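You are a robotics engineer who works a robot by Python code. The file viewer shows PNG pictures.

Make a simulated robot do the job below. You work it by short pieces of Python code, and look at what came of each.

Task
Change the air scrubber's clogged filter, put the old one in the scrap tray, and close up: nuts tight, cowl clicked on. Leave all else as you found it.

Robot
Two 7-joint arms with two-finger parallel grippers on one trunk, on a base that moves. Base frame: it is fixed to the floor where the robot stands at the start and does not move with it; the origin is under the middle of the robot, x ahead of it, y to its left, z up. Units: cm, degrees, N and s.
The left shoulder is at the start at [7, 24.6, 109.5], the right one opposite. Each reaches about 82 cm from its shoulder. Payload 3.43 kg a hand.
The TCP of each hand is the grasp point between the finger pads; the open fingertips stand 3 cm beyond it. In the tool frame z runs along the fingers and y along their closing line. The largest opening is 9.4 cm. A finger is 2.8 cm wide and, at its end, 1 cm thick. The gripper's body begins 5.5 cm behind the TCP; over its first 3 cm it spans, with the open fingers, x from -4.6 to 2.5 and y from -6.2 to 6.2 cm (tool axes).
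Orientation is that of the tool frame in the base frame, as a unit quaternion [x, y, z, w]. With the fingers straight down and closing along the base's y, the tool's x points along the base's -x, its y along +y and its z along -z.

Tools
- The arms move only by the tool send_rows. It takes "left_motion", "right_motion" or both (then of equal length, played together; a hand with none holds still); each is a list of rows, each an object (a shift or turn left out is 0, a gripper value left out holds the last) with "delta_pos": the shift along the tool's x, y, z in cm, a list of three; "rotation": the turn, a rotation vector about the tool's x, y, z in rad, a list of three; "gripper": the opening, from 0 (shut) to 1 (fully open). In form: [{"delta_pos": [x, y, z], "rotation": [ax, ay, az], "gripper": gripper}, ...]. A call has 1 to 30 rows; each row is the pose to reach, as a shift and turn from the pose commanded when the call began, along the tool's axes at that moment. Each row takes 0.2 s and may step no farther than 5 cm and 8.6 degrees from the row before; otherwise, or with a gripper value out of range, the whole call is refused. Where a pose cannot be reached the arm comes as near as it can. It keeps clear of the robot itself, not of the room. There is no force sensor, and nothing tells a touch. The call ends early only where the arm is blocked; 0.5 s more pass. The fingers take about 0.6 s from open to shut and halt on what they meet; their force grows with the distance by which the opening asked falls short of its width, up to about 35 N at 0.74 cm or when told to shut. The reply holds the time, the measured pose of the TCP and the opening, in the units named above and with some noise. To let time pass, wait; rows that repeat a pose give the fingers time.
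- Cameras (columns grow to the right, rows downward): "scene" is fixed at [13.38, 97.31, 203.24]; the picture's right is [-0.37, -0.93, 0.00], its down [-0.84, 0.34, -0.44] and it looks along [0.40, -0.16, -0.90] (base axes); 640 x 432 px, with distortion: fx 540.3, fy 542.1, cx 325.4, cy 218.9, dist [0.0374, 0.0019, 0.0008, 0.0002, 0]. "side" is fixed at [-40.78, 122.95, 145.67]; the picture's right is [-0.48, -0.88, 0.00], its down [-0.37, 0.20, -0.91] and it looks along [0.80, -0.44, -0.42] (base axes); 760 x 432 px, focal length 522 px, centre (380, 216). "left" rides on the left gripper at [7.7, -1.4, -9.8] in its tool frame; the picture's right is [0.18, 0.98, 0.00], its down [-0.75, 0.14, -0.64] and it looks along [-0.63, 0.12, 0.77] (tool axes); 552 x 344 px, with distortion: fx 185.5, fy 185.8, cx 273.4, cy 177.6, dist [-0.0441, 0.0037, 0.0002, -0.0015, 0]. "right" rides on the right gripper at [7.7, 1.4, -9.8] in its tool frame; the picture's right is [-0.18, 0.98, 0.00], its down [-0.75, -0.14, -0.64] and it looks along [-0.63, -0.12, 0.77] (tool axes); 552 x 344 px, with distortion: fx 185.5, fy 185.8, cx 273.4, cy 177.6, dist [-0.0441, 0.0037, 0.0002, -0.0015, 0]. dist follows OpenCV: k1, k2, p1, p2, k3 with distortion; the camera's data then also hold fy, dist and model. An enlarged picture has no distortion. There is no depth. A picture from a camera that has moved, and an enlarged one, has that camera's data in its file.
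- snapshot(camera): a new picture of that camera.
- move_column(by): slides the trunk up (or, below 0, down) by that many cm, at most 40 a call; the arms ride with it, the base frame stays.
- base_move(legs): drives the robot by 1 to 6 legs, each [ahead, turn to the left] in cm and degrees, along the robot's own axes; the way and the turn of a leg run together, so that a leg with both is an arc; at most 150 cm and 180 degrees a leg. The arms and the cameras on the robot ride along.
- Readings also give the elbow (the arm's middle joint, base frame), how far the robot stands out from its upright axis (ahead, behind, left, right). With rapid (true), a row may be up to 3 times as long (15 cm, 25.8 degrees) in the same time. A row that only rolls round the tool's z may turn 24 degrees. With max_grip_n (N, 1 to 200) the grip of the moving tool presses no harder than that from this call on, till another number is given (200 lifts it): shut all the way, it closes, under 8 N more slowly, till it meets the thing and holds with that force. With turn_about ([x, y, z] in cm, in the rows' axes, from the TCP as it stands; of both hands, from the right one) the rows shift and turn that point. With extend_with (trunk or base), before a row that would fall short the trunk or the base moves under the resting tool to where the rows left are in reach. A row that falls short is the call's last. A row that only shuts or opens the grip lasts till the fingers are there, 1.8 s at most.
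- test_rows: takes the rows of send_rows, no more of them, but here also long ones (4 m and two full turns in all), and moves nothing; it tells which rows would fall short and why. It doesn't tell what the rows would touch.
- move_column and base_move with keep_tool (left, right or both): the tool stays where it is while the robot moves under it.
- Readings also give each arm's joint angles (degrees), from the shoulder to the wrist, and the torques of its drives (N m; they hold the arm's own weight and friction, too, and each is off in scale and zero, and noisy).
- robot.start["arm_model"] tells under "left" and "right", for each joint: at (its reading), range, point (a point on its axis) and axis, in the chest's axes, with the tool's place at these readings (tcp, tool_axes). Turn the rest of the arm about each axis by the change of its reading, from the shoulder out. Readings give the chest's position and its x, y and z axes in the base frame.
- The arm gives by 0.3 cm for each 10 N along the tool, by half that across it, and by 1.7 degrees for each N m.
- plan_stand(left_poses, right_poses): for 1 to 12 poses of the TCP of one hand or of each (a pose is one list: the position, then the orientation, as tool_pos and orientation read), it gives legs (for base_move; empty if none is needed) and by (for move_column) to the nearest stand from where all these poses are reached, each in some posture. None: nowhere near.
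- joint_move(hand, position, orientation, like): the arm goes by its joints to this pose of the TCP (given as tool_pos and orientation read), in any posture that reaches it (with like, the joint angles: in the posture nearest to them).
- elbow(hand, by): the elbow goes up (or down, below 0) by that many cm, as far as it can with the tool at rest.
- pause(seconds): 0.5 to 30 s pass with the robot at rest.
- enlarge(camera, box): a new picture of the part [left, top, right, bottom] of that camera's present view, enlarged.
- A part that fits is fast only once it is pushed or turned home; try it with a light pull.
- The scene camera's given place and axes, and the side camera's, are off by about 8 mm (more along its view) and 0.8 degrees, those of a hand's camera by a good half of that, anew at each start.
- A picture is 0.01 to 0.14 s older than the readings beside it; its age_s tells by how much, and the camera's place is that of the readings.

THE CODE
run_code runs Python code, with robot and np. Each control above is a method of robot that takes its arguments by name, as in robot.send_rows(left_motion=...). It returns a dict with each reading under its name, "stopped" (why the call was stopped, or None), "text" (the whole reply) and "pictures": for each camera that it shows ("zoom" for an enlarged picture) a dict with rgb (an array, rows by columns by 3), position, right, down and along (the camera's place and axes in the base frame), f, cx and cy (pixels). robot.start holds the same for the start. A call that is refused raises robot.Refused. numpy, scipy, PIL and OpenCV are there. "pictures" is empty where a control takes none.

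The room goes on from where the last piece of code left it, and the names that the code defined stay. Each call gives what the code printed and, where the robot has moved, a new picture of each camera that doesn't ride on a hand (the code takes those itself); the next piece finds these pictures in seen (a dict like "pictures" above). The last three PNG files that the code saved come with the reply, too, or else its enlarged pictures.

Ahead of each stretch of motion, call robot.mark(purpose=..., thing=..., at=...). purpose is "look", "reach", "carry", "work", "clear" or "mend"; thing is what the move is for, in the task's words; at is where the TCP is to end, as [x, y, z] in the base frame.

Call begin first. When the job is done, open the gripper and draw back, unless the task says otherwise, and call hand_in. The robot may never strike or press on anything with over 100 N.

Request:
begin()

```text
The code runs in /workdir/runs/start0.
time_s: 0.0
left_tool_pos: [34.78, 47.34, 104.9]
left_orientation: [0.0, 1.0, 0.0, 0.0]
left_width: 9.41
left_joint angles: [165.0, -8.8, -48.0, 115.3, 39.7, -73.4, -35.1]
left_joint torques: [8.33, -4.29, -2.69, -7.21, 0.0, -0.04, 0.0]
left_elbow: [16.47, 22.41, 136.78]
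right_tool_pos: [28.98, 4.09, 114.7]
right_orientation: [0.001, 1.0, 0.001, 0.0]
right_width: 9.38
right_joint angles: [121.5, 13.1, 104.6, 103.4, 80.5, 127.1, -127.1]
right_joint torques: [11.54, 2.34, 7.31, -5.32, -0.01, 0.02, -0.02]
right_elbow: [31.28, -28.48, 125.42]
trunk travel left (down, up): [-67.5, 16.5]
robot x, y, heading: [0.3, 0.32, 0.1]
stands out: [40.6, 27.2, 53.5, 34.2]
chest position: [-0.07, -0.03, 109.55]
chest axes: [[1.0, 0.0, -0.0001], [0.0, 1.0, -0.0001], [0.0001, 0.0001, 1.0]]
at 0 s; pictures: scene, side
```

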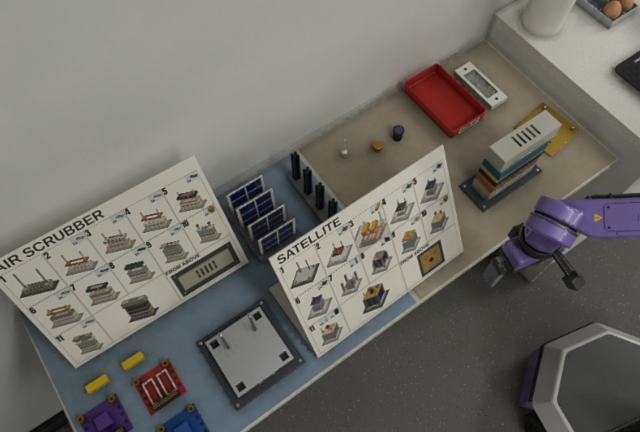

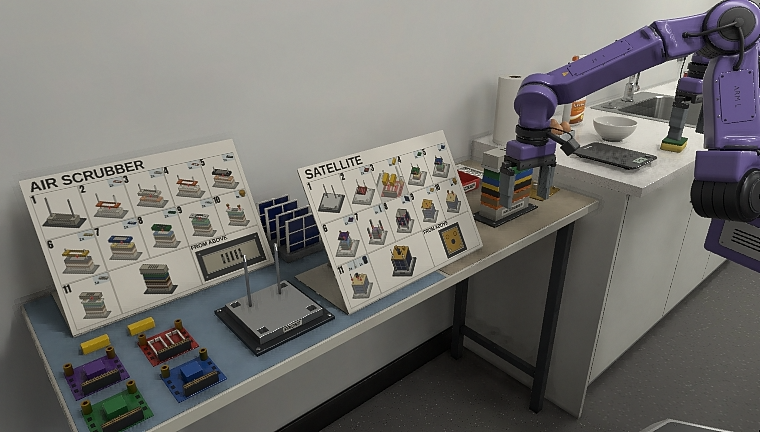

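```python
from PIL import Image
import json
print({k:v for k,v in robot.start.items() if k not in('pictures',)})
def save(p,name,scale=1):
    im=Image.fromarray(p['rgb'])
    if scale!=1: im=im.resize((int(im.width*scale),int(im.height*scale)),Image.LANCZOS)
    im.save(name)
def enl(cam,box,name):
    r=robot.enlarge(camera=cam,box=box)
    p=r['pictures']['zoom']; save(p,name); return p
z1=enl('side',[15,130,285,340],'a.png')
z2=enl('scene',[400,50,620,220],'b.png')
z3=enl('side',[440,130,600,240],'c.png')
print(z1['rgb'].shape, {k:v for k,v in z1.items() if k!='rgb'})
```

```text
{'stopped': None, 'text': 'time_s: 0.0\nleft_tool_pos: [34.78, 47.34, 104.9]\nleft_orientation: [0.0, 1.0, 0.0, 0.0]\nleft_width: 9.41\nleft_joint angles: [165.0, -8.8, -48.0, 115.3, 39.7, -73.4, -35.1]\nleft_joint torques: [8.33, -4.29, -2.69, -7.21, 0.0, -0.04, 0.0]\nleft_elbow: [16.47, 22.41, 136.78]\nright_tool_pos: [28.98, 4.09, 114.7]\nright_orientation: [0.001, 1.0, 0.001, 0.0]\nright_width: 9.38\nright_joint angles: [121.5, 13.1, 104.6, 103.4, 80.5, 127.1, -127.1]\nright_joint torques: [11.54, 2.34, 7.31, -5.32, -0.01, 0.02, -0.02]\nright_elbow: [31.28, -28.48, 125.42]\ntrunk travel left (down, up): [-67.5, 16.5]\nrobot x, y, heading: [0.3, 0.32, 0.1]\nstands out: [40.6, 27.2, 53.5, 34.2]\nchest position: [-0.07, -0.03, 109.55]\nchest axes: [[1.0, 0.0, -0.0001], [0.0, 1.0, -0.0001], [0.0001, 0.0001, 1.0]]', 'time_s': 0.0, 'left_tool_pos': [34.78, 47.34, 104.9], 'left_orientation': [0.0, 1.0, 0.0, 0.0], 'left_width': 9.41, 'left_joint angles': [165.0, -8.8, -48.0, 115.3, 39.7, -73.4, -35.1], 'left_joint torques': [8.33, -4.29, -2.69, -7.21, 0.0, -0.04, 0.0], 'left_elbow': [16.47, 22.41, 136.78], 'right_tool_pos': [28.98, 4.09, 114.7], 'right_orientation': [0.001, 1.0, 0.001, 0.0], 'right_width':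 9.38, 'right_joint angles': [121.5, 13.1, 104.6, 103.4, 80.5, 127.1, -127.1], 'right_joint torques': [11.54, 2.34, 7.31, -5.32, -0.01, 0.02, -0.02], 'right_elbow': [31.28, -28.48, 125.42], 'trunk travel left (down, up)': [-67.5, 16.5], 'robot x, y, heading': [0.3, 0.32, 0.1], 'stands out': [40.6, 27.2, 53.5, 34.2], 'chest position': [-0.07, -0.03, 109.55], 'chest axes': [[1.0, 0.0, -0.0001], [0.0, 1.0, -0.0001], [0.0001, 0.0001, 1.0]], 'arm_model': {'left': {'at': [164.98, -8.81, -48.0, 115.27, 39.66, -73.36, -35.05], 'range': [[-66.0, 170.0], [-23.0, 147.0], [-147.0, 147.0], [2.0, 144.0], [-164.0, 164.0], [-164.0, 164.0], [-172.0, 172.0]], 'point': [[6.99, 17.69, 0.01], [6.99, 24.61, 0.01], [9.21, 23.28, 8.3], [16.4, 22.35, 27.46], [23.32, 30.68, 24.97], [34.73, 47.27, 14.4], [34.73, 47.28, 8.9]], 'axis': [[0.0, -1.0, -0.0001], [-0.9659, 0.0, 0.259], [-0.2559, 0.1533, -0.9545], [-0.6913, 0.6612, 0.2916], [-0.5018, -0.7296, 0.4646], [0.4972, -0.709, 0.5001], [-0.0002, -0.0002, 1.0]], 'slides': [False, False, False, False, False, False, False], 'tcp': [34.73, 47.28, -4.6], 'tool_axes': [[-1.0, 0.0001, -0.0002], [0.0001, 1.0, 0.0002], [0.0002, 0.0002, -1.0]]}, 'right': {'at': [121.48, 13.13, 104.6, 103.36, 80.53, 127.1, -127.1], 'range': [[-66.0, 170.0], [-23.0, 147.0], [-147.0, 147.0], [2.0, 144.0], [-164.0, 164.0], [-164.0, 164.0], [-172.0, 172.0]], 'point': [[6.99, -17.72, 0.01], [6.99, -24.64, 0.0], [14.2, -26.61, 4.42], [31.2, -28.42, 15.71], [32.16, -18.06, 19.58], [29.03, 3.99, 24.21], [29.03, 4.0, 18.71]], 'axis': [[0.0, -1.0, -0.0001], [0.5223, 0.0001, -0.8527], [0.8305, -0.2272, 0.5087], [-0.5543, -0.2456, 0.7953], [-0.1376, 0.9694, 0.2034], [-0.691, 0.5227, -0.4994], [-0.0002, 0.0012, -1.0]], 'slides': [False, False, False, False, False, False, False], 'tcp': [29.03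, 4.01, 5.21], 'tool_axes': [[-1.0, -0.0003, 0.0002], [-0.0003, 1.0, 0.0012], [-0.0002, 0.0012, -1.0]]}}}
(432, 760, 3) {'position': array([-40.78, 122.95, 145.67]), 'right': array([-0.4804, -0.8771,  0.    ]), 'down': array([-0.3681,  0.2016, -0.9077]), 'along': array([ 0.7961, -0.436 , -0.4197]), 'f': 1073.8, 'cx': 781.7, 'cy': 176.9, 'age_s': 0.124}
at 0 s; pictures: a.png, b.png, c.png
```

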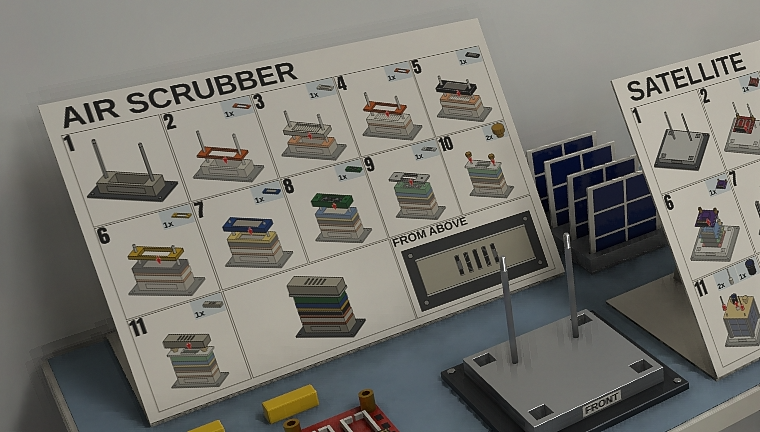

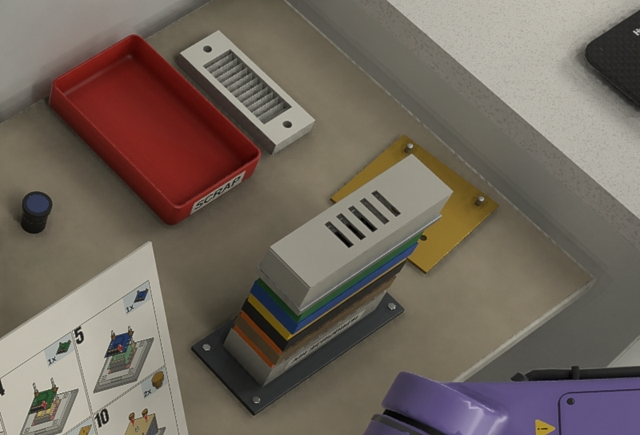

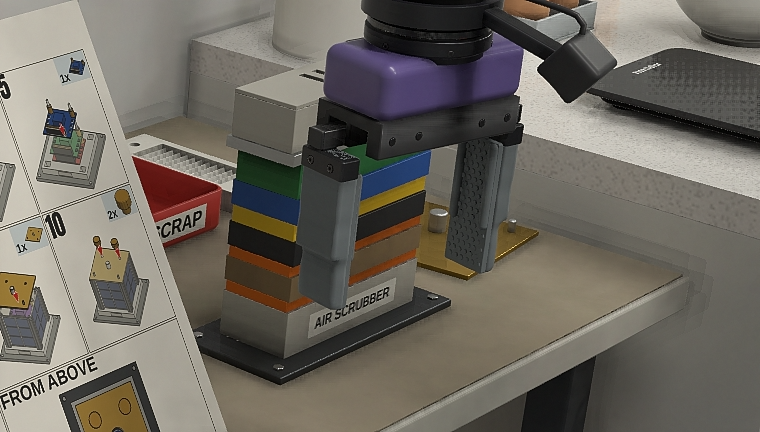

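```python
z1=enl('side',[25,165,145,245],'a.png')
z2=enl('side',[130,140,250,220],'b.png')
z3=enl('side',[45,225,165,325],'c.png')
```

```text
at 0 s; pictures: a.png, b.png, c.png
```

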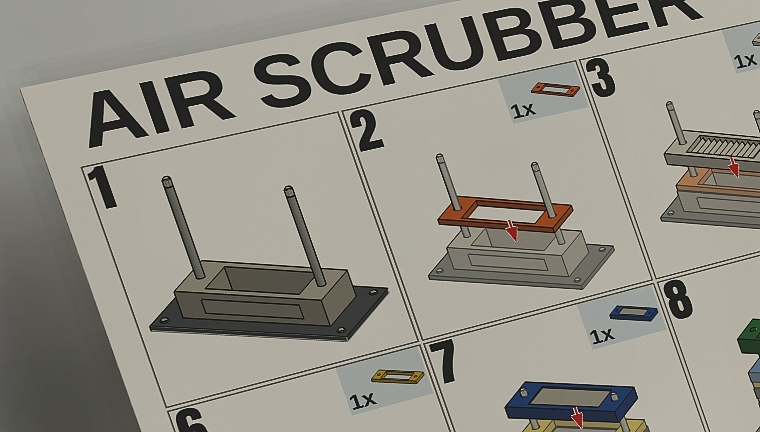

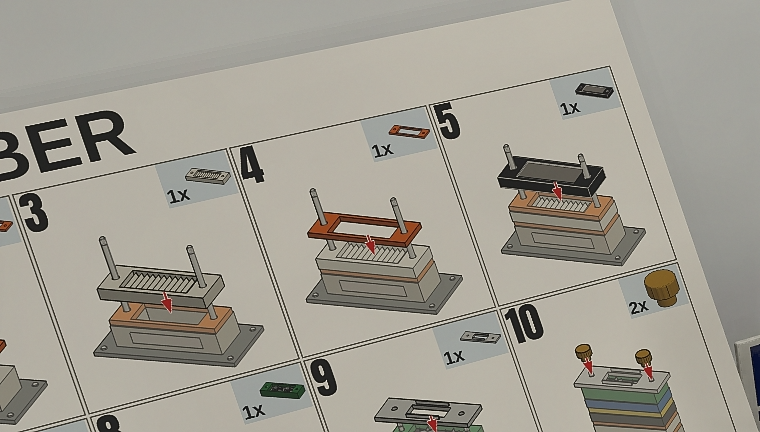

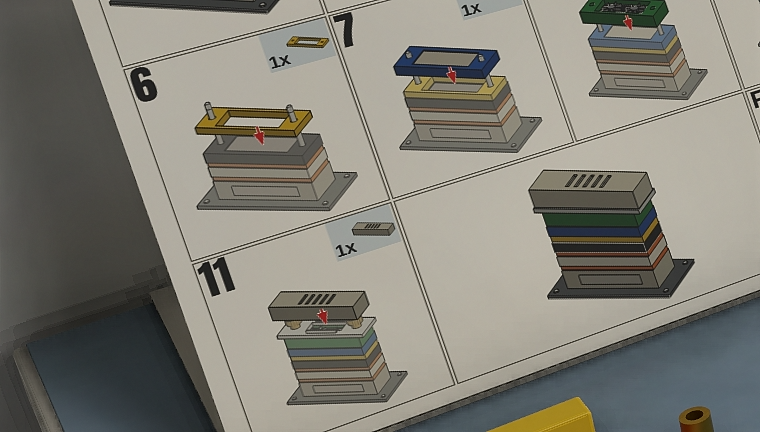

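```python
z1=enl('side',[140,190,260,270],'a.png')
z2=enl('scene',[0,220,140,370],'b.png')
z3=enl('scene',[110,160,250,310],'c.png')
```

```text
at 0 s; pictures: a.png, b.png, c.png
```

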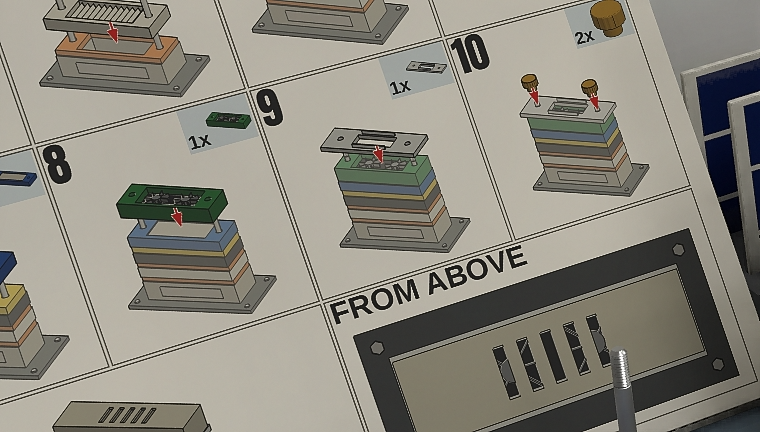

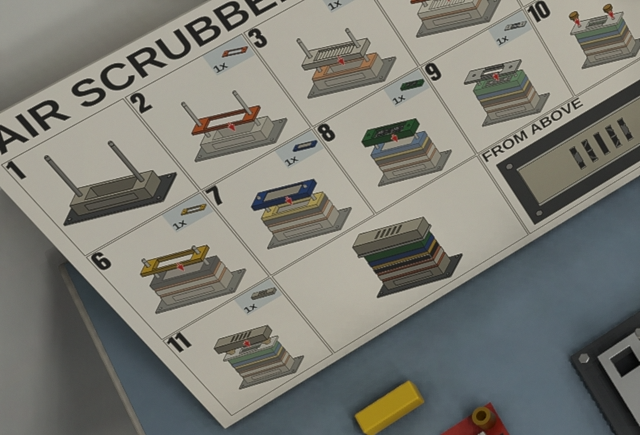

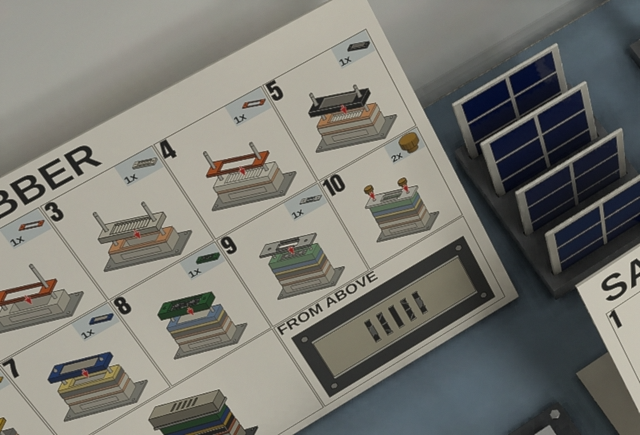

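```python
def snap(cam,name=None,scale=2):
    r=robot.snapshot(camera=cam); p=r['pictures'][cam]
    if name: save(p,name,scale)
    return p
pl=snap('left','a.png'); pr=snap('right','b.png')
print({k:v for k,v in pl.items() if k!='rgb'})
print({k:v for k,v in pr.items() if k!='rgb'})
print({k:{kk:vv for kk,vv in v.items() if kk!='rgb'} for k,v in robot.start['pictures'].items()})
```

```text
{'position': array([ 27.  ,  45.72, 114.66]), 'right': array([-1.843e-01,  9.828e-01, -4.000e-04]), 'down': array([0.754 , 0.1416, 0.6414]), 'along': array([ 0.6304,  0.1179, -0.7672]), 'f': 185.5, 'cx': 273.4, 'cy': 177.6, 'fy': 185.8, 'dist': array([-0.0441,  0.0037,  0.0002, -0.0015,  0.    ]), 'model': 'radial', 'age_s': 0.031}
{'position': array([ 21.38,   5.44, 124.38]), 'right': array([1.850e-01, 9.828e-01, 8.000e-04]), 'down': array([ 0.7539, -0.1424,  0.6414]), 'along': array([ 0.6304, -0.118 , -0.7672]), 'f': 185.5, 'cx': 273.4, 'cy': 177.6, 'fy': 185.8, 'dist': array([-0.0441,  0.0037,  0.0002, -0.0015,  0.    ]), 'model': 'radial', 'age_s': 0.039}
{'scene': {'position': array([ 13.38,  97.31, 203.24]), 'right': array([-0.3725, -0.928 ,  0.    ]), 'down': array([-0.8352,  0.3353, -0.4359]), 'along': array([ 0.4045, -0.1624, -0.9   ]), 'f': 540.3, 'cx': 325.4, 'cy': 218.9, 'fy': 542.1, 'dist': array([0.0374, 0.0019, 0.0008, 0.0002, 0.    ]), 'model': 'radial', 'age_s': 0.117}, 'right': {'position': array([ 21.38,   5.44, 124.38]), 'right': array([1.850e-01, 9.828e-01, 8.000e-04]), 'down': array([ 0.7539, -0.1424,  0.6414]), 'along': array([ 0.6304, -0.118 , -0.7672]), 'f': 185.5, 'cx': 273.4, 'cy': 177.6, 'fy': 185.8, 'dist': array([-0.0441,  0.0037,  0.0002, -0.0015,  0.    ]), 'model': 'radial', 'age_s': 0.039}, 'left': {'position': array([ 27.  ,  45.72, 114.66]), 'right':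 array([-1.843e-01,  9.828e-01, -4.000e-04]), 'down': array([0.754 , 0.1416, 0.6414]), 'along': array([ 0.6304,  0.1179, -0.7672]), 'f': 185.5, 'cx': 273.4, 'cy': 177.6, 'fy': 185.8, 'dist': array([-0.0441,  0.0037,  0.0002, -0.0015,  0.    ]), 'model': 'radial', 'age_s': 0.031}, 'side': {'position': array([-40.78, 122.95, 145.67]), 'right': array([-0.4804, -0.8771,  0.    ]), 'down': array([-0.3681,  0.2016, -0.9077]), 'along': array([ 0.7961, -0.436 , -0.4197]), 'f': 522.0, 'cx': 380.0, 'cy': 216.0, 'age_s': 0.124}}
at 0 s; pictures: a.png, b.png
```

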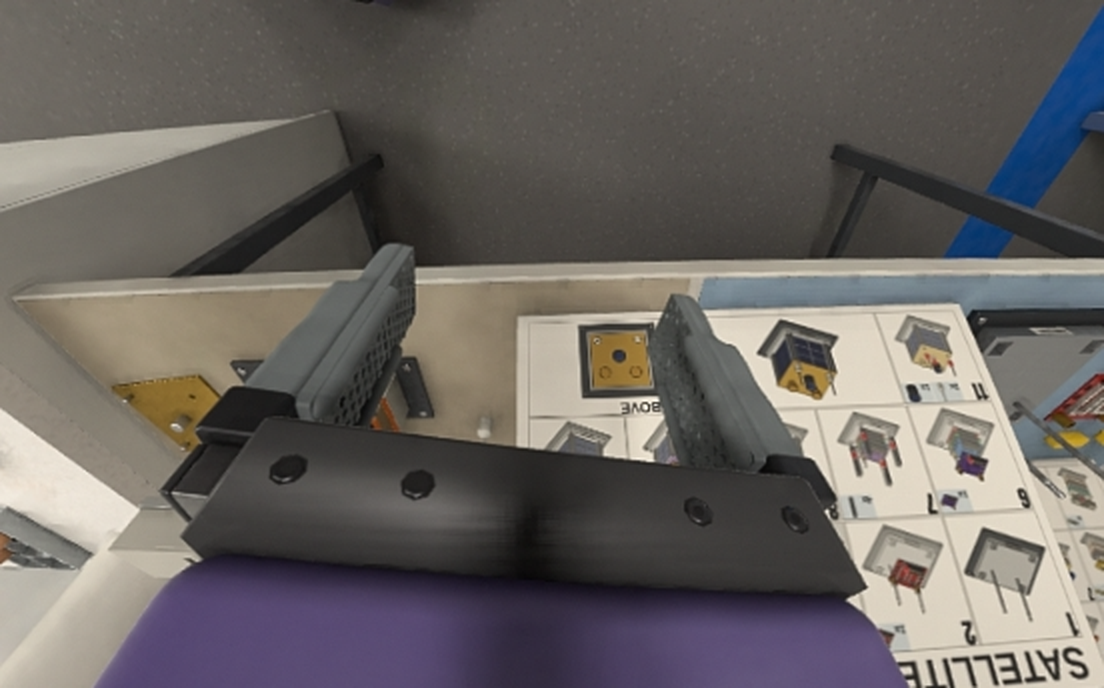

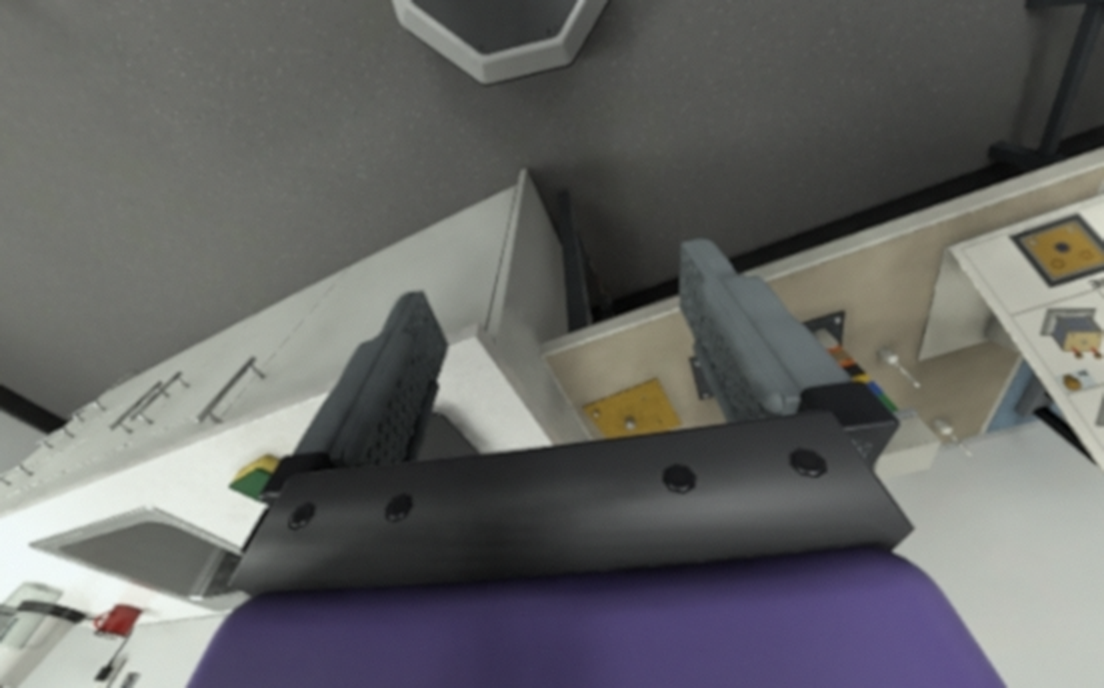

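```python
import cv2
from scipy.spatial.transform import Rotation as Rot
from scipy.optimize import least_squares
def ray(p,u,v):
    f=p['f']; fy=p.get('fy',f)
    if 'dist' in p and p['dist'] is not None:
        K=np.array([[f,0,p['cx']],[0,fy,p['cy']],[0,0,1.]])
        x,y=cv2.undistortPoints(np.array([[[u,v]]],float),K,np.array(p['dist'],float))[0,0]
    else: x,y=(u-p['cx'])/f,(v-p['cy'])/fy
    d=x*np.array(p['right'])+y*np.array(p['down'])+np.array(p['along'])
    return np.array(p['position'],float),d/np.linalg.norm(d)
def proj(p,X):
    X=np.atleast_2d(np.array(X,float))-np.array(p['position'])
    x=X@p['right']/(X@p['along']); y=X@p['down']/(X@p['along'])
    if 'dist' in p and p['dist'] is not None:
        k1,k2,p1,p2,k3=p['dist']; r2=x*x+y*y; s=1+k1*r2+k2*r2*r2+k3*r2**3
        x,y=x*s+2*p1*x*y+p2*(r2+2*x*x), y*s+p1*(r2+2*y*y)+2*p2*x*y
    return np.c_[p['f']*x+p['cx'],p.get('fy',p['f'])*y+p['cy']]
def onz(p,u,v,z):
    o,d=ray(p,u,v); return o+d*(z-o[2])/d[2]
def tri(*obs):
    A=np.zeros((3,3));b=np.zeros(3);rs=[ray(*o) for o in obs]
    for o,d in rs:
        M=np.eye(3)-np.outer(d,d);A+=M;b+=M@o
    X=np.linalg.solve(A,b)
    return X,[round(float(np.linalg.norm((np.eye(3)-np.outer(d,d))@(X-o))),2) for o,d in rs]
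np.set_printoptions(precision=2,suppress=True)
sc1=enl('scene',[455,105,575,215],'a.png')
sd1=enl('side',[455,140,565,235],'b.png')
sc2=enl('scene',[280,30,620,280],'c.png')
for p in (sc1,sd1,sc2): print(p['rgb'].shape,p['f'],p['cx'],p['cy'])
```

```text
(435, 640, 3) 2152.2 -430.4 450.5
(432, 760, 3) 2373.7 -211.2 345.6
(435, 640, 3) 946.7 104.5 328.5
at 0 s; pictures: a.png, b.png, c.png
```

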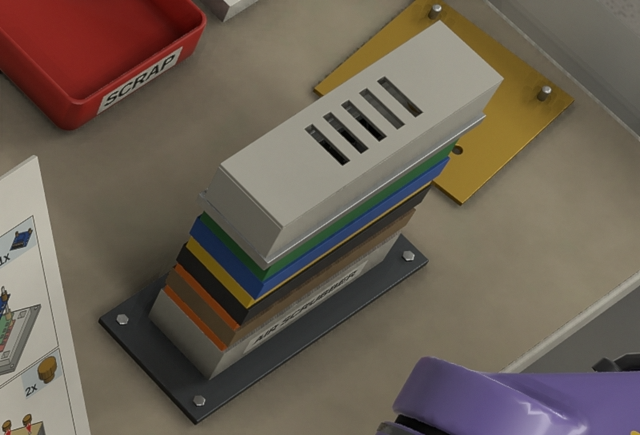

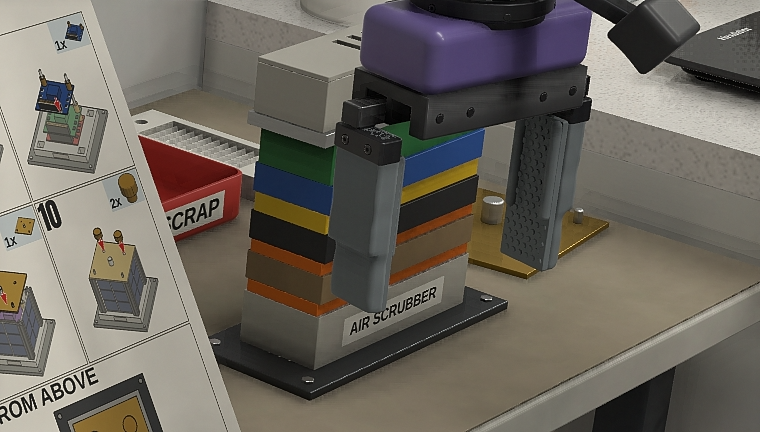

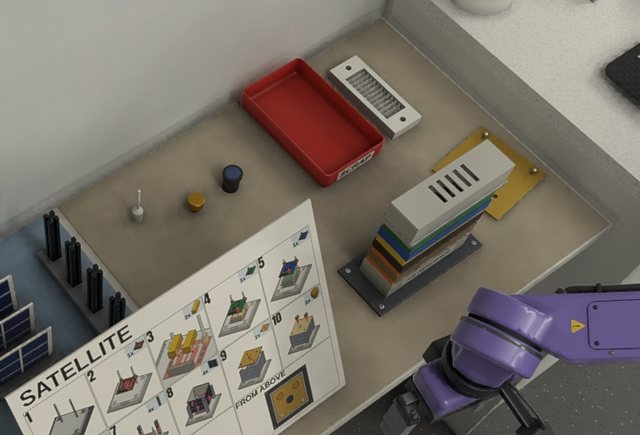

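```python
for n,a,b in [('FL',(199,401),(308,380)),('FR',(408,257),(486,297)),('BL',(122,319),(216,342)),('cowlBL',(221,164),(258,58)),('cowlFL',(283,227),(327,79)),('yplate pin',(545,90),(578,210))]:
    print(n,tri((sc1,*a),(sd1,*b)))
l1=enl('left',[40,130,280,280],'a.png')
r1=enl('right',[270,110,510,260],'b.png')
```

```text
FL (array([54.18, 38.06, 85.98]), [1.25, 1.25])
FR (array([58.2 , 20.63, 85.96]), [1.36, 1.36])
BL (array([60.97, 39.59, 86.01]), [1.38, 1.38])
cowlBL (array([ 60.35,  38.58, 103.76]), [1.23, 1.23])
cowlFL (array([ 55.58,  37.51, 103.73]), [1.16, 1.16])
yplate pin (array([65.64,  5.54, 86.31]), [1.55, 1.55])
at 0 s; pictures: a.png, b.png
```

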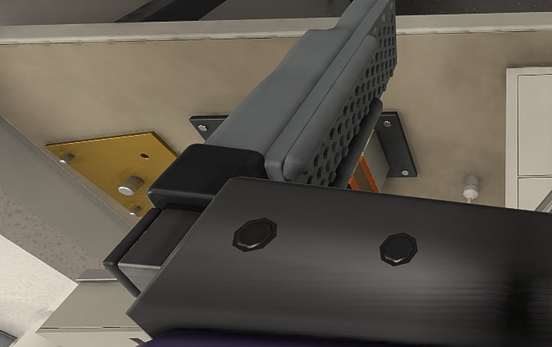

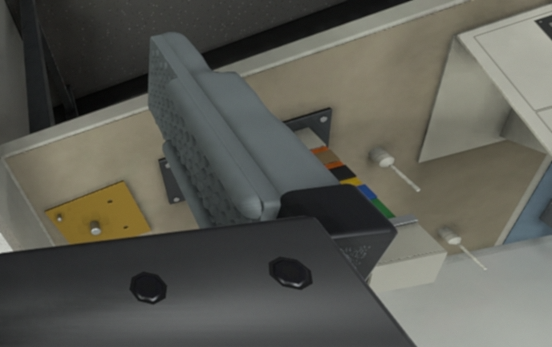

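```python
def corr(p,c):
    # c: 6 params (shift cm in camera axes, rotation vector rad in camera axes)
    Rm=np.c_[p['right'],p['down'],p['along']]
    U,_,Vt=np.linalg.svd(Rm);Rm=U@Vt
    q=dict(p); R2=Rm@Rot.from_rotvec(c[3:]).as_matrix()
    q['position']=np.array(p['position'])+Rm@c[:3]; q['right'],q['down'],q['along']=R2.T
    return q
CAMS=['scene','side','left','right']
SIG={'scene':[.6,.6,1.0]+[np.radians(.55)]*3,'side':[.6,.6,1.0]+[np.radians(.55)]*3,'left':[.3,.3,.4]+[np.radians(.3)]*3,'right':[.3,.3,.4]+[np.radians(.3)]*3}
OBS=[] # (name,cam,pic,u,v,sigma px)
def add(n,cam,p,u,v,s=1.5): OBS.append((n,cam,{k:w for k,w in p.items() if k!='rgb'},u,v,s))
for n,a,b in [('FL',(199,401),(308,380)),('FR',(408,257),(486,297)),('BL',(122,319),(216,342)),('cowlBL',(221,164),(258,58)),('cowlFL',(283,227),(327,79)),('ypin',(545,90),(578,210))]:
    add(n,'scene',sc1,*a);add(n,'side',sd1,*b)
add('FR','left',l1,203,128);add('FL','left',l1,387,124);add('BL','left',l1,404,173);add('ypin','left',l1,63,161,3)
add('FL','right',r1,324,119);add('FR','right',r1,168,166);add('ypin','right',r1,58,219,3)
CC={c:np.zeros(6) for c in CAMS}
def bundle(extra=None,verbose=True):
    global PTS
    names=sorted({o[0] for o in OBS if sum(1 for q in OBS if q[0]==o[0])>1})
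    obs=[o for o in OBS if o[0] in names]
    X0=[tri(*[(corr(o[2],CC[o[1]]),o[3],o[4]) for o in obs if o[0]==n])[0] for n in names]
    def res(x):
        C={c:x[6*i:6*i+6] for i,c in enumerate(CAMS)}; P=dict(zip(names,x[24:].reshape(-1,3)))
        r=[C[c]/SIG[c] for c in CAMS]
        for n,c,p,u,v,s in obs: r.append((proj(corr(p,C[c]),P[n])[0]-[u,v])/s)
        if extra: r.append(np.atleast_1d(extra(P,C)))
        return np.concatenate(r)
    s=least_squares(res,np.r_[np.concatenate([CC[c] for c in CAMS]),np.ravel(X0)],x_scale='jac')
    for i,c in enumerate(CAMS): CC[c]=s.x[6*i:6*i+6]
    PTS=dict(zip(names,s.x[24:].reshape(-1,3)))
    cov=np.linalg.inv(s.jac.T@s.jac); sd=np.sqrt(np.diag(cov))
    if verbose:
        for i,c in enumerate(CAMS): print(c,CC[c][:3],np.degrees(CC[c][3:]))
        for i,n in enumerate(names): print(n,PTS[n],'+-',sd[24+3*i:27+3*i])
        rr=s.fun[24:24+2*len(obs)].reshape(-1,2)
        print('rms',np.sqrt((rr**2).mean()),[(o[0],o[1],r.round(1)) for o,r in zip(obs,rr) if np.abs(r).max()>1.8])
bundle()
sc3=enl('scene',[470,210,600,310],'a.png')
sd3=enl('side',[490,110,590,210],'b.png')
sc4=enl('scene',[395,50,515,145],'c.png')
```

```text
scene [ 0.36 -0.16  0.17] [0.29 0.88 0.5 ]
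side [ 0.15 -0.22 -0.06] [ 0.18 -0.18  0.09]
left [ 0.33 -0.1   0.01] [ 0.08  0.16 -0.16]
right [-0.14  0.13  0.16] [-0.11 -0.18  0.1 ]
BL [61.11 38.21 86.45] +- [0.44 0.32 0.45]
FL [54.23 36.77 86.48] +- [0.4  0.3  0.43]
FR [58.12 19.34 86.57] +- [0.47 0.32 0.48]
cowlBL [ 60.3   37.43 104.37] +- [0.43 0.32 0.42]
cowlFL [ 55.51  36.39 104.34] +- [0.41 0.31 0.41]
ypin [65.43  4.22 87.03] +- [0.58 0.43 0.56]
rms 0.29865798081425 []
at 0 s; pictures: a.png, b.png, c.png
```

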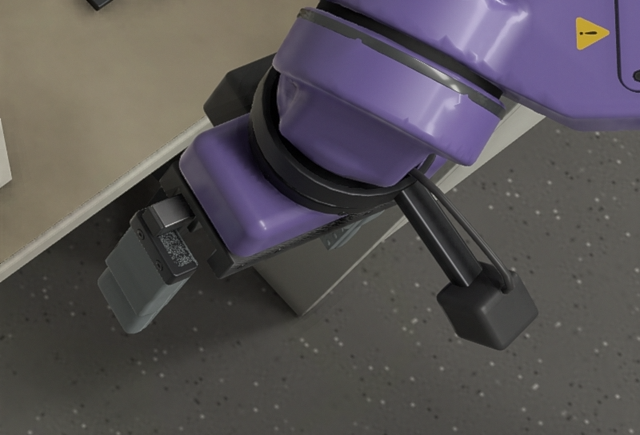

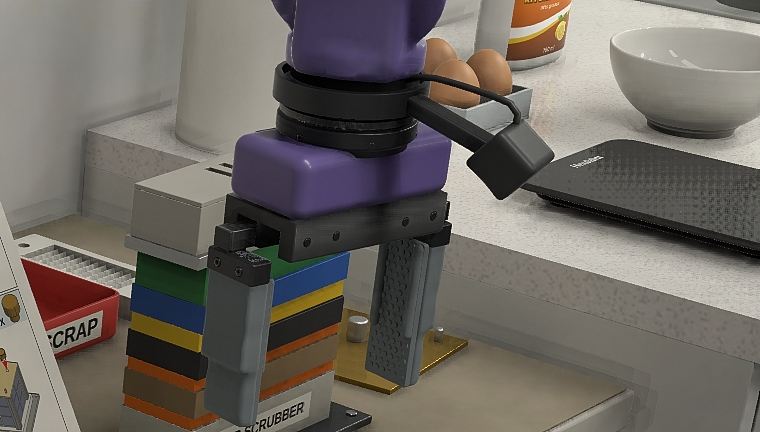

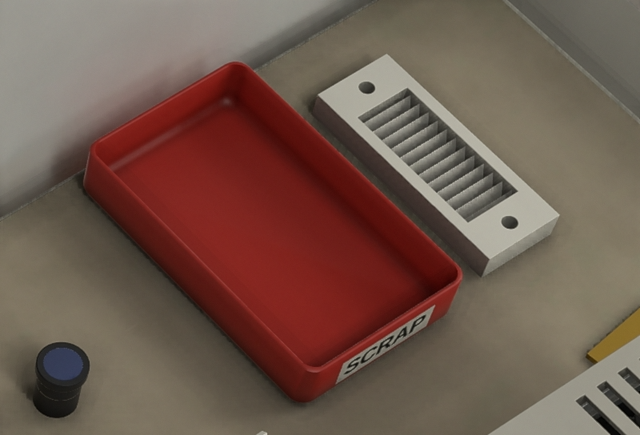

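```python
def C(p,cam): return corr(p,CC[cam])
def ortho(p,z,x0,x1,y0,y1,s,name=None,grid=5):
    # top view: up = +x, left = +y
    xs=np.arange(x1,x0,-1/s); ys=np.arange(y1,y0,-1/s)
    X,Y=np.meshgrid(xs,ys,indexing='ij')
    uv=proj(p,np.c_[X.ravel(),Y.ravel(),np.full(X.size,z)]).astype(np.float32)
    im=cv2.remap(p['rgb'],uv[:,0].reshape(X.shape),uv[:,1].reshape(X.shape),cv2.INTER_CUBIC)
    if grid:
        ov=im.copy()
        for x in np.arange(np.ceil(x0/grid)*grid,x1,grid):
            r=int(round((x1-x)*s)); cv2.line(ov,(0,r),(im.shape[1],r),(0,255,255),1); cv2.putText(im,'%g'%x,(2,r-2),0,.4,(255,255,0),1)
        for y in np.arange(np.ceil(y0/grid)*grid,y1,grid):
            c=int(round((y1-y)*s)); cv2.line(ov,(c,0),(c,im.shape[0]),(0,255,255),1); cv2.putText(im,'%g'%y,(c+2,10),0,.4,(255,255,0),1)
        im=cv2.addWeighted(im,.75,ov,.25,0)
    if name: Image.fromarray(im).save(name)
    return im
ortho(C(sc2,'scene'),85.6,42,102,-8,72,12,'a.png')
S=C(sd1,'side')
# heights along the back-left vertical edge
def onvert(p,u,v,xy):
    o,d=ray(p,u,v); t=((np.array(xy)-o[:2])@d[:2])/(d[:2]@d[:2]); return o+t*d
bl=PTS['cowlBL'][:2]
for n,uv in [('cowl top',(258,58)),('cowl bot',(253,111)),('green top',(261,128)),('blue top',(257,163)),('yellow top',(254,191)),('black top',(253,209)),('or top',(251,238)),('filter top',(249,250)),('or2 top',(246,277)),('base top',(245,289)),('base bot',(242,338))]:
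    print(n,onvert(S,*uv,bl))
sd5=enl('side',[474,145,524,222],'b.png')
S4=C(sc4,'scene')
print([onz(S4,*uv,87.3) for uv in [(388,55),(318,95),(490,260),(559,214),(367,88),(510,222)]])
print([onz(S4,*uv,88.6) for uv in [(237,60),(88,147),(305,373),(464,272)]])
d=PTS['FL']-PTS['FR'];print(np.linalg.norm(d),np.degrees(np.arctan2(-d[0],d[1])))
```

```text
cowl top [ 60.29  37.42 104.38]
cowl bot [ 60.32  37.45 101.2 ]
green top [ 59.97  37.04 100.2 ]
blue top [60.01 37.09 98.06]
yellow top [60.03 37.11 96.32]
black top [60.01 37.09 95.2 ]
or top [60.   37.07 93.37]
filter top [60.03 37.12 92.6 ]
or2 top [60.06 37.15 90.87]
base top [60.06 37.15 90.1 ]
base bot [60.02 37.1  86.91]
[array([94.84, 18.07, 87.3 ]), array([93.7 , 23.51, 87.3 ]), array([79.08, 20.2 , 87.3 ]), array([80.45, 14.74, 87.3 ]), array([93.06, 20.51, 87.3 ]), array([81.03, 17.71, 87.3 ])]
[array([97.01, 27.53, 88.6 ]), array([94.45, 38.74, 88.6 ]), array([75.47, 34.65, 88.6 ]), array([78.17, 22.87, 88.6 ])]
17.863791291491776 12.568646613321292
at 0 s; pictures: a.png, b.png
```

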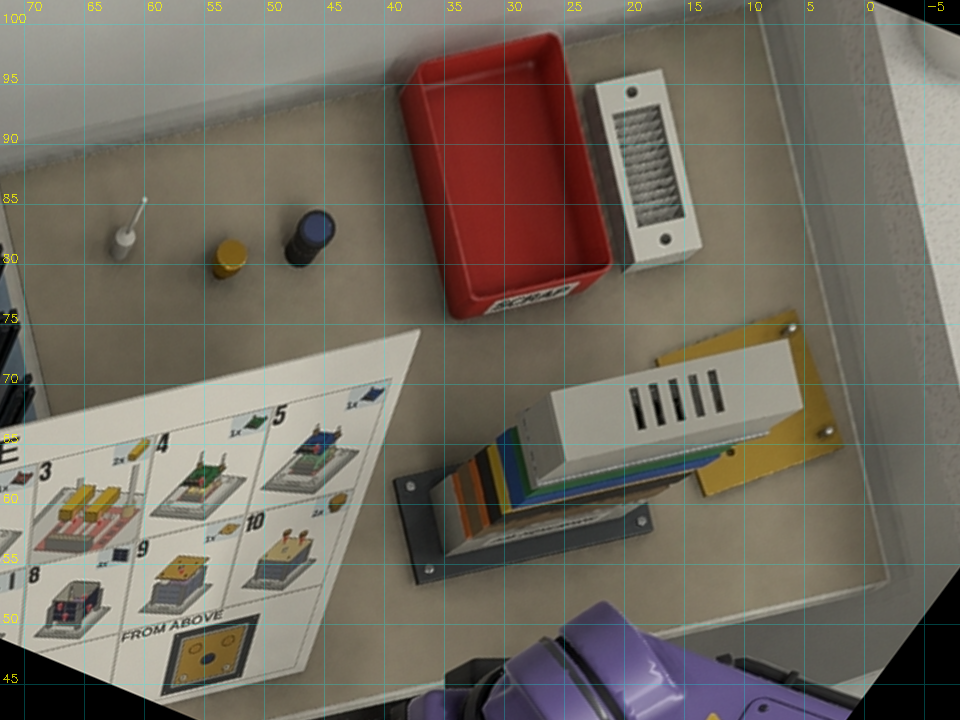

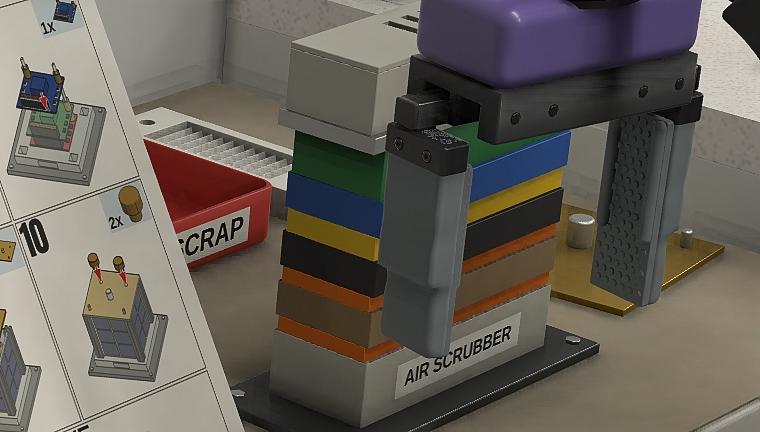

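```python
s0=robot.start['pictures']
sc5=enl('scene',[400,125,490,285],'a.png')
sd6=enl('side',[400,115,660,265],'b.png')
sd7=enl('side',[420,170,760,432],'c.png')
```

```text
at 0 s; pictures: a.png, b.png, c.png
```

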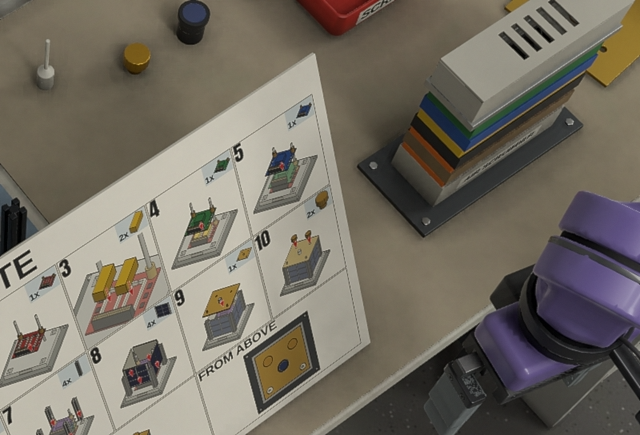

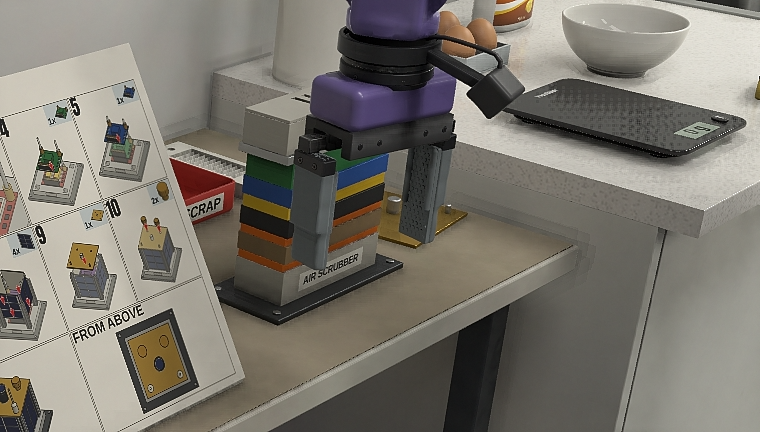

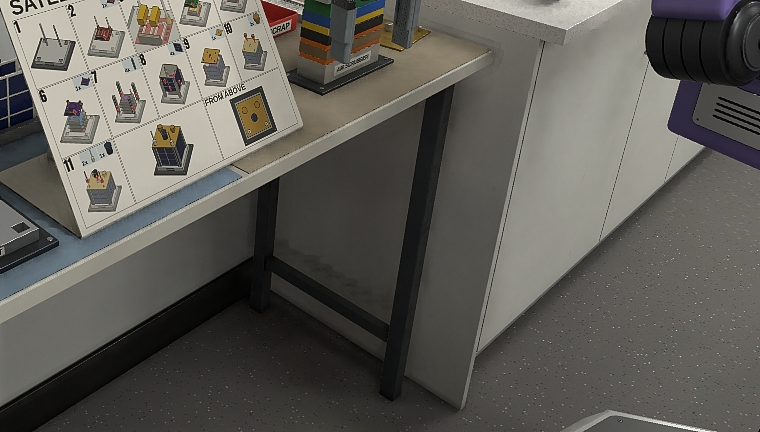

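```python
TH=np.radians(12.57); O=np.array([59.6,28.8,0])
def setframe():
    global U,V,RB
    U=np.array([np.cos(TH),np.sin(TH),0]);V=np.array([-np.sin(TH),np.cos(TH),0]);RB=np.c_[U,V,[0,0,1.]]
setframe()
def W(u,v,z): return O+u*U+v*V+np.array([0,0,z])
def B(X): return (np.array(X)-O)@RB
S5=C(sc5,'scene');D6=C(sd6,'side');D7=C(sd7,'side');R0=C(pr,'right');L0=C(pl,'left');S2=C(sc2,'scene')
def t2(*a):
    X,e=tri(*a);return B(X),e
print('board top',t2((S5,314,53),(D6,128,43)))
print('board bot',t2((S5,370,343),(D6,244,379)))
print('bench corner',t2((S2,611,226),(D6,578,246)))
print('counter corner',t2((R0,478/2,335/2),(D6,703,210)))
print('counter back',B(onz(D6,213,70,92)))
print('cab floor corner',B(onz(D7,462,408,0)),'leg',B(onz(D7,393,400,0)))
print('antenna',t2((C(l1,'left'),471,191),(C(r1,'right'),383,157)),'tip',B(onvert(C(r1,'right'),420,191,tri((C(l1,'left'),471,191),(C(r1,'right'),383,157))[0][:2])))
print('filter',[B(onz(S4,*uv,87.7)) for uv in [(388,55),(318,95),(490,260),(559,214),(367,88),(510,222)]])
print('tray',[B(onz(S4,*uv,89)) for uv in [(237,60),(88,147),(305,373),(464,272)]])
print('yplate',[B(onz(S2,*uv,86.2)) for uv in [(482,127),(546,173),(497,219),(433,168)]])
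print('small',[B(onz(S2,*uv,86)) for uv in [(230,186),(195,206),(137,217)]])
print('bench front',B(onz(S5,300,415,85.9)),B(onz(S5,480,305,85.9)))
print('robot',B([0.3,0.3,0]))
S0=C(s0['scene'],'scene')
print('base corners',[onz(S0,*uv,28) for uv in [(597,324),(541,346),(531,399),(640,335)]])
```

```text
board top (array([  5.73,  20.9 , 112.06]), [0.07, 0.07])
board bot (array([-9.34, 20.8 , 86.08]), [0.12, 0.12])
bench corner (array([-12.85, -28.6 ,  85.52]), [0.07, 0.07])
counter corner (array([-23.09, -31.26,  91.93]), [0.14, 0.14])
counter back [ 39.25 -32.75  92.  ]
cab floor corner [-18.08 -34.1    0.  ] leg [ -6.72 -24.68   0.  ]
antenna (array([ 5.33, 15.8 , 87.29]), [0.28, 0.28]) tip [ 5.34 15.78 92.86]
filter [array([ 31.85, -17.82,  87.7 ]), array([ 31.92, -12.27,  87.7 ]), array([ 16.98, -12.33,  87.7 ]), array([ 17.13, -17.93,  87.7 ]), array([ 30.64, -15.05,  87.7 ]), array([ 18.34, -15.17,  87.7 ])]
tray [array([36.01, -9.08, 89.  ]), array([35.95,  2.38, 89.  ]), array([16.6 ,  2.52, 89.  ]), array([16.67, -9.52, 89.  ])]
yplate [array([ 10.82, -25.39,  86.2 ]), array([ -0.88, -27.11,  86.2 ]), array([ -2.45, -15.08,  86.2 ]), array([  9.56, -13.74,  86.2 ])]
small [array([24.62, 13.34, 86.  ]), array([24.8, 19.8, 86. ]), array([28.15, 27.94, 86.  ])]
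bench front [-10.93  29.86  85.9 ] [-12.22  10.33  85.9 ]
robot [-64.08 -14.91   0.  ]
base corners [array([22.8 , -5.52, 28.  ]), array([23.55, 15.34, 28.  ]), array([10.88, 27.21, 28.  ]), array([ 14.62, -16.13,  28.  ])]
at 0 s; pictures: none, as the robot has not moved
```

```python
AM=robot.start['arm_model']
def fk(h,q,full=False):
    m=AM[h];R=np.eye(3);t=np.zeros(3);pts=[]
    for i in range(7):
        p=np.array(m['point'][i]);a=np.array(m['axis'][i]);a=a/np.linalg.norm(a)
        pts.append(R@p+t)
        Ri=Rot.from_rotvec(a*np.radians(q[i]-m['at'][i])).as_matrix()
        t=t+R@(p-Ri@p);R=R@Ri
    P=R@np.array(m['tcp'])+t; Rt=R@np.array(m['tool_axes']).T
    return (P,Rt,np.array(pts)) if full else (P,Rt)
def ik(h,P,Rt,q0,w=0.02):
    rg=np.array(AM[h]['range']);q0=np.clip(np.array(q0,float),rg[:,0]+1,rg[:,1]-1)
    def r(q):
        p,R=fk(h,q);return np.r_[p-P,Rot.from_matrix(R@Rt.T).as_rotvec()*30,w*0.1*(q-q0)]
    s=least_squares(r,q0,bounds=(rg[:,0]+.5,rg[:,1]-.5));return s.x,np.linalg.norm(s.fun[:6])
def Rdown(yaw):
    # fingers down; yaw (deg, about +z, bench axes): 0 = camera toward the robot, closing along v; +90 = camera toward -v (right); -90 = camera toward +v
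    return (Rot.from_euler('z',TH+np.radians(yaw))*Rot.from_quat([0,1,0,0])).as_matrix()
def chest(stand,zc):
    u,v,hd=stand; return W(u,v,zc),Rot.from_euler('z',TH+np.radians(hd)).as_matrix()
def tryp(h,stand,zc,uvz,yaw,q0=None):
    c,Rc=chest(stand,zc)
    q,e=ik(h,Rc.T@(W(*uvz)-c),Rc.T@Rdown(yaw),q0 if q0 is not None else AM[h]['at'])
    pts=fk(h,q,True)[2]
    return q.round(0),round(e,2),B(c+Rc@pts[3]).round(0)
for zc in (118,126):
  for st in [(-42,-2,0)]:
    print(zc,st)
    for h,uvz,yaw in [('right',(0,0,105),90),('right',(0,0,105),-90),('right',(0,0,94),90),('right',(0,0,94),-90),('right',(24.5,-15,89),0),('right',(26,-3.5,90),0),('right',(-8,-20,89),90),('right',(11,0,89),90),('left',(0,0,105),-90),('left',(0,0,105),90),('left',(0,0,95),-90),('left',(11,2,89),-90),('left',(-6,15,89),0)]:
        print(h,uvz,yaw,*tryp(h,st,zc,uvz,yaw))
```

```text
118 (-42, -2, 0)
right (0, 0, 105) 90 [ 138.    8.   56.  124.   90.   51. -171.] 12.68 [-14. -28. 138.]
right (0, 0, 105) -90 [ 93.  18.  97. 101.  53. 120. -47.] 0.0 [ -7. -33. 120.]
right (0, 0, 94) 90 [ 130.   -2.   45.  118.   90.   40. -171.] 8.71 [-12. -24. 135.]
right (0, 0, 94) -90 [ 79.  18.  92. 101.  44. 111. -43.] 0.0 [ -7. -33. 113.]
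right (24.5, -15, 89) 0 [  93.    9.   59.   45.   90.   82. -171.] 1.47 [ -6. -29. 118.]
right (26, -3.5, 90) 0 [  89.   -9.   60.   26.   90.   86. -171.] 3.27 [ -7. -20. 116.]
right (-8, -20, 89) 90 [ 144.   -3.   13.  139.   90.    7. -171.] 2.95 [-16. -25. 140.]
right (11, 0, 89) 90 [ 123.   -9.   33.  102.   90.   27. -171.] 12.07 [-10. -21. 131.]
left (0, 0, 105) -90 [166. -22.  25. 107.  33. -60. -54.] 0.0 [-26.  10. 143.]
left (0, 0, 105) 90 [166. -22.  25. 107.  33. -60. 126.] 0.0 [-26.  10. 143.]
left (0, 0, 95) -90 [150. -22.  26. 107.  19. -42. -52.] 0.0 [-19.  10. 139.]
left (11, 2, 89) -90 [125. -22.  11.  81.  18. -48. -56.] 0.0 [-12.  11. 131.]
left (-6, 15, 89) 0 [148. -22.   8. 131.  54. -22. -22.] 0.0 [-18.  11. 139.]
126 (-42, -2, 0)
right (0, 0, 105) 90 [ 133.    1.   48.  120.   90.   43. -171.] 9.7 [-12. -25. 144.]
right (0, 0, 105) -90 [ 83.  18.  94. 102.  46. 114. -44.] 0.0 [ -7. -33. 123.]
right (0, 0, 94) 90 [ 122.   -9.   38.  110.   90.   33. -171.] 6.52 [-10. -20. 139.]
right (0, 0, 94) -90 [ 70.  17.  89.  97.  38. 104. -42.] 0.0 [ -8. -32. 116.]
right (24.5, -15, 89) 0 [  83.    6.   59.   36.   90.   75. -171.] 1.98 [ -6. -27. 121.]
right (26, -3.5, 90) 0 [  79.  -12.   60.   19.   90.   79. -171.] 4.25 [ -8. -18. 119.]
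right (-8, -20, 89) 90 [ 127.   -3.   11.  128.   87.    8. -171.] 0.05 [-10. -25. 141.]
right (11, 0, 89) 90 [ 112.  -14.   27.   93.   90.   24. -171.] 10.57 [ -8. -18. 134.]
left (0, 0, 105) -90 [153. -22.  26. 108.  22. -45. -53.] 0.0 [-21.  10. 148.]
left (0, 0, 105) 90 [153. -22.  26. 108.  22. -45. 127.] 0.0 [-21.  10. 148.]
left (0, 0, 95) -90 [134. -22.  24. 104.   3. -31. -45.] 0.0 [-14.  10. 143.]
left (11, 2, 89) -90 [112. -22.   9.  74.  11. -42. -55.] 0.0 [ -9.  11. 133.]
left (-6, 15, 89) 0 [129. -17.   7. 123.  53.  -7. -32.] 0.0 [-12.  14. 141.]
at 0 s; pictures: none, as the robot has not moved
```

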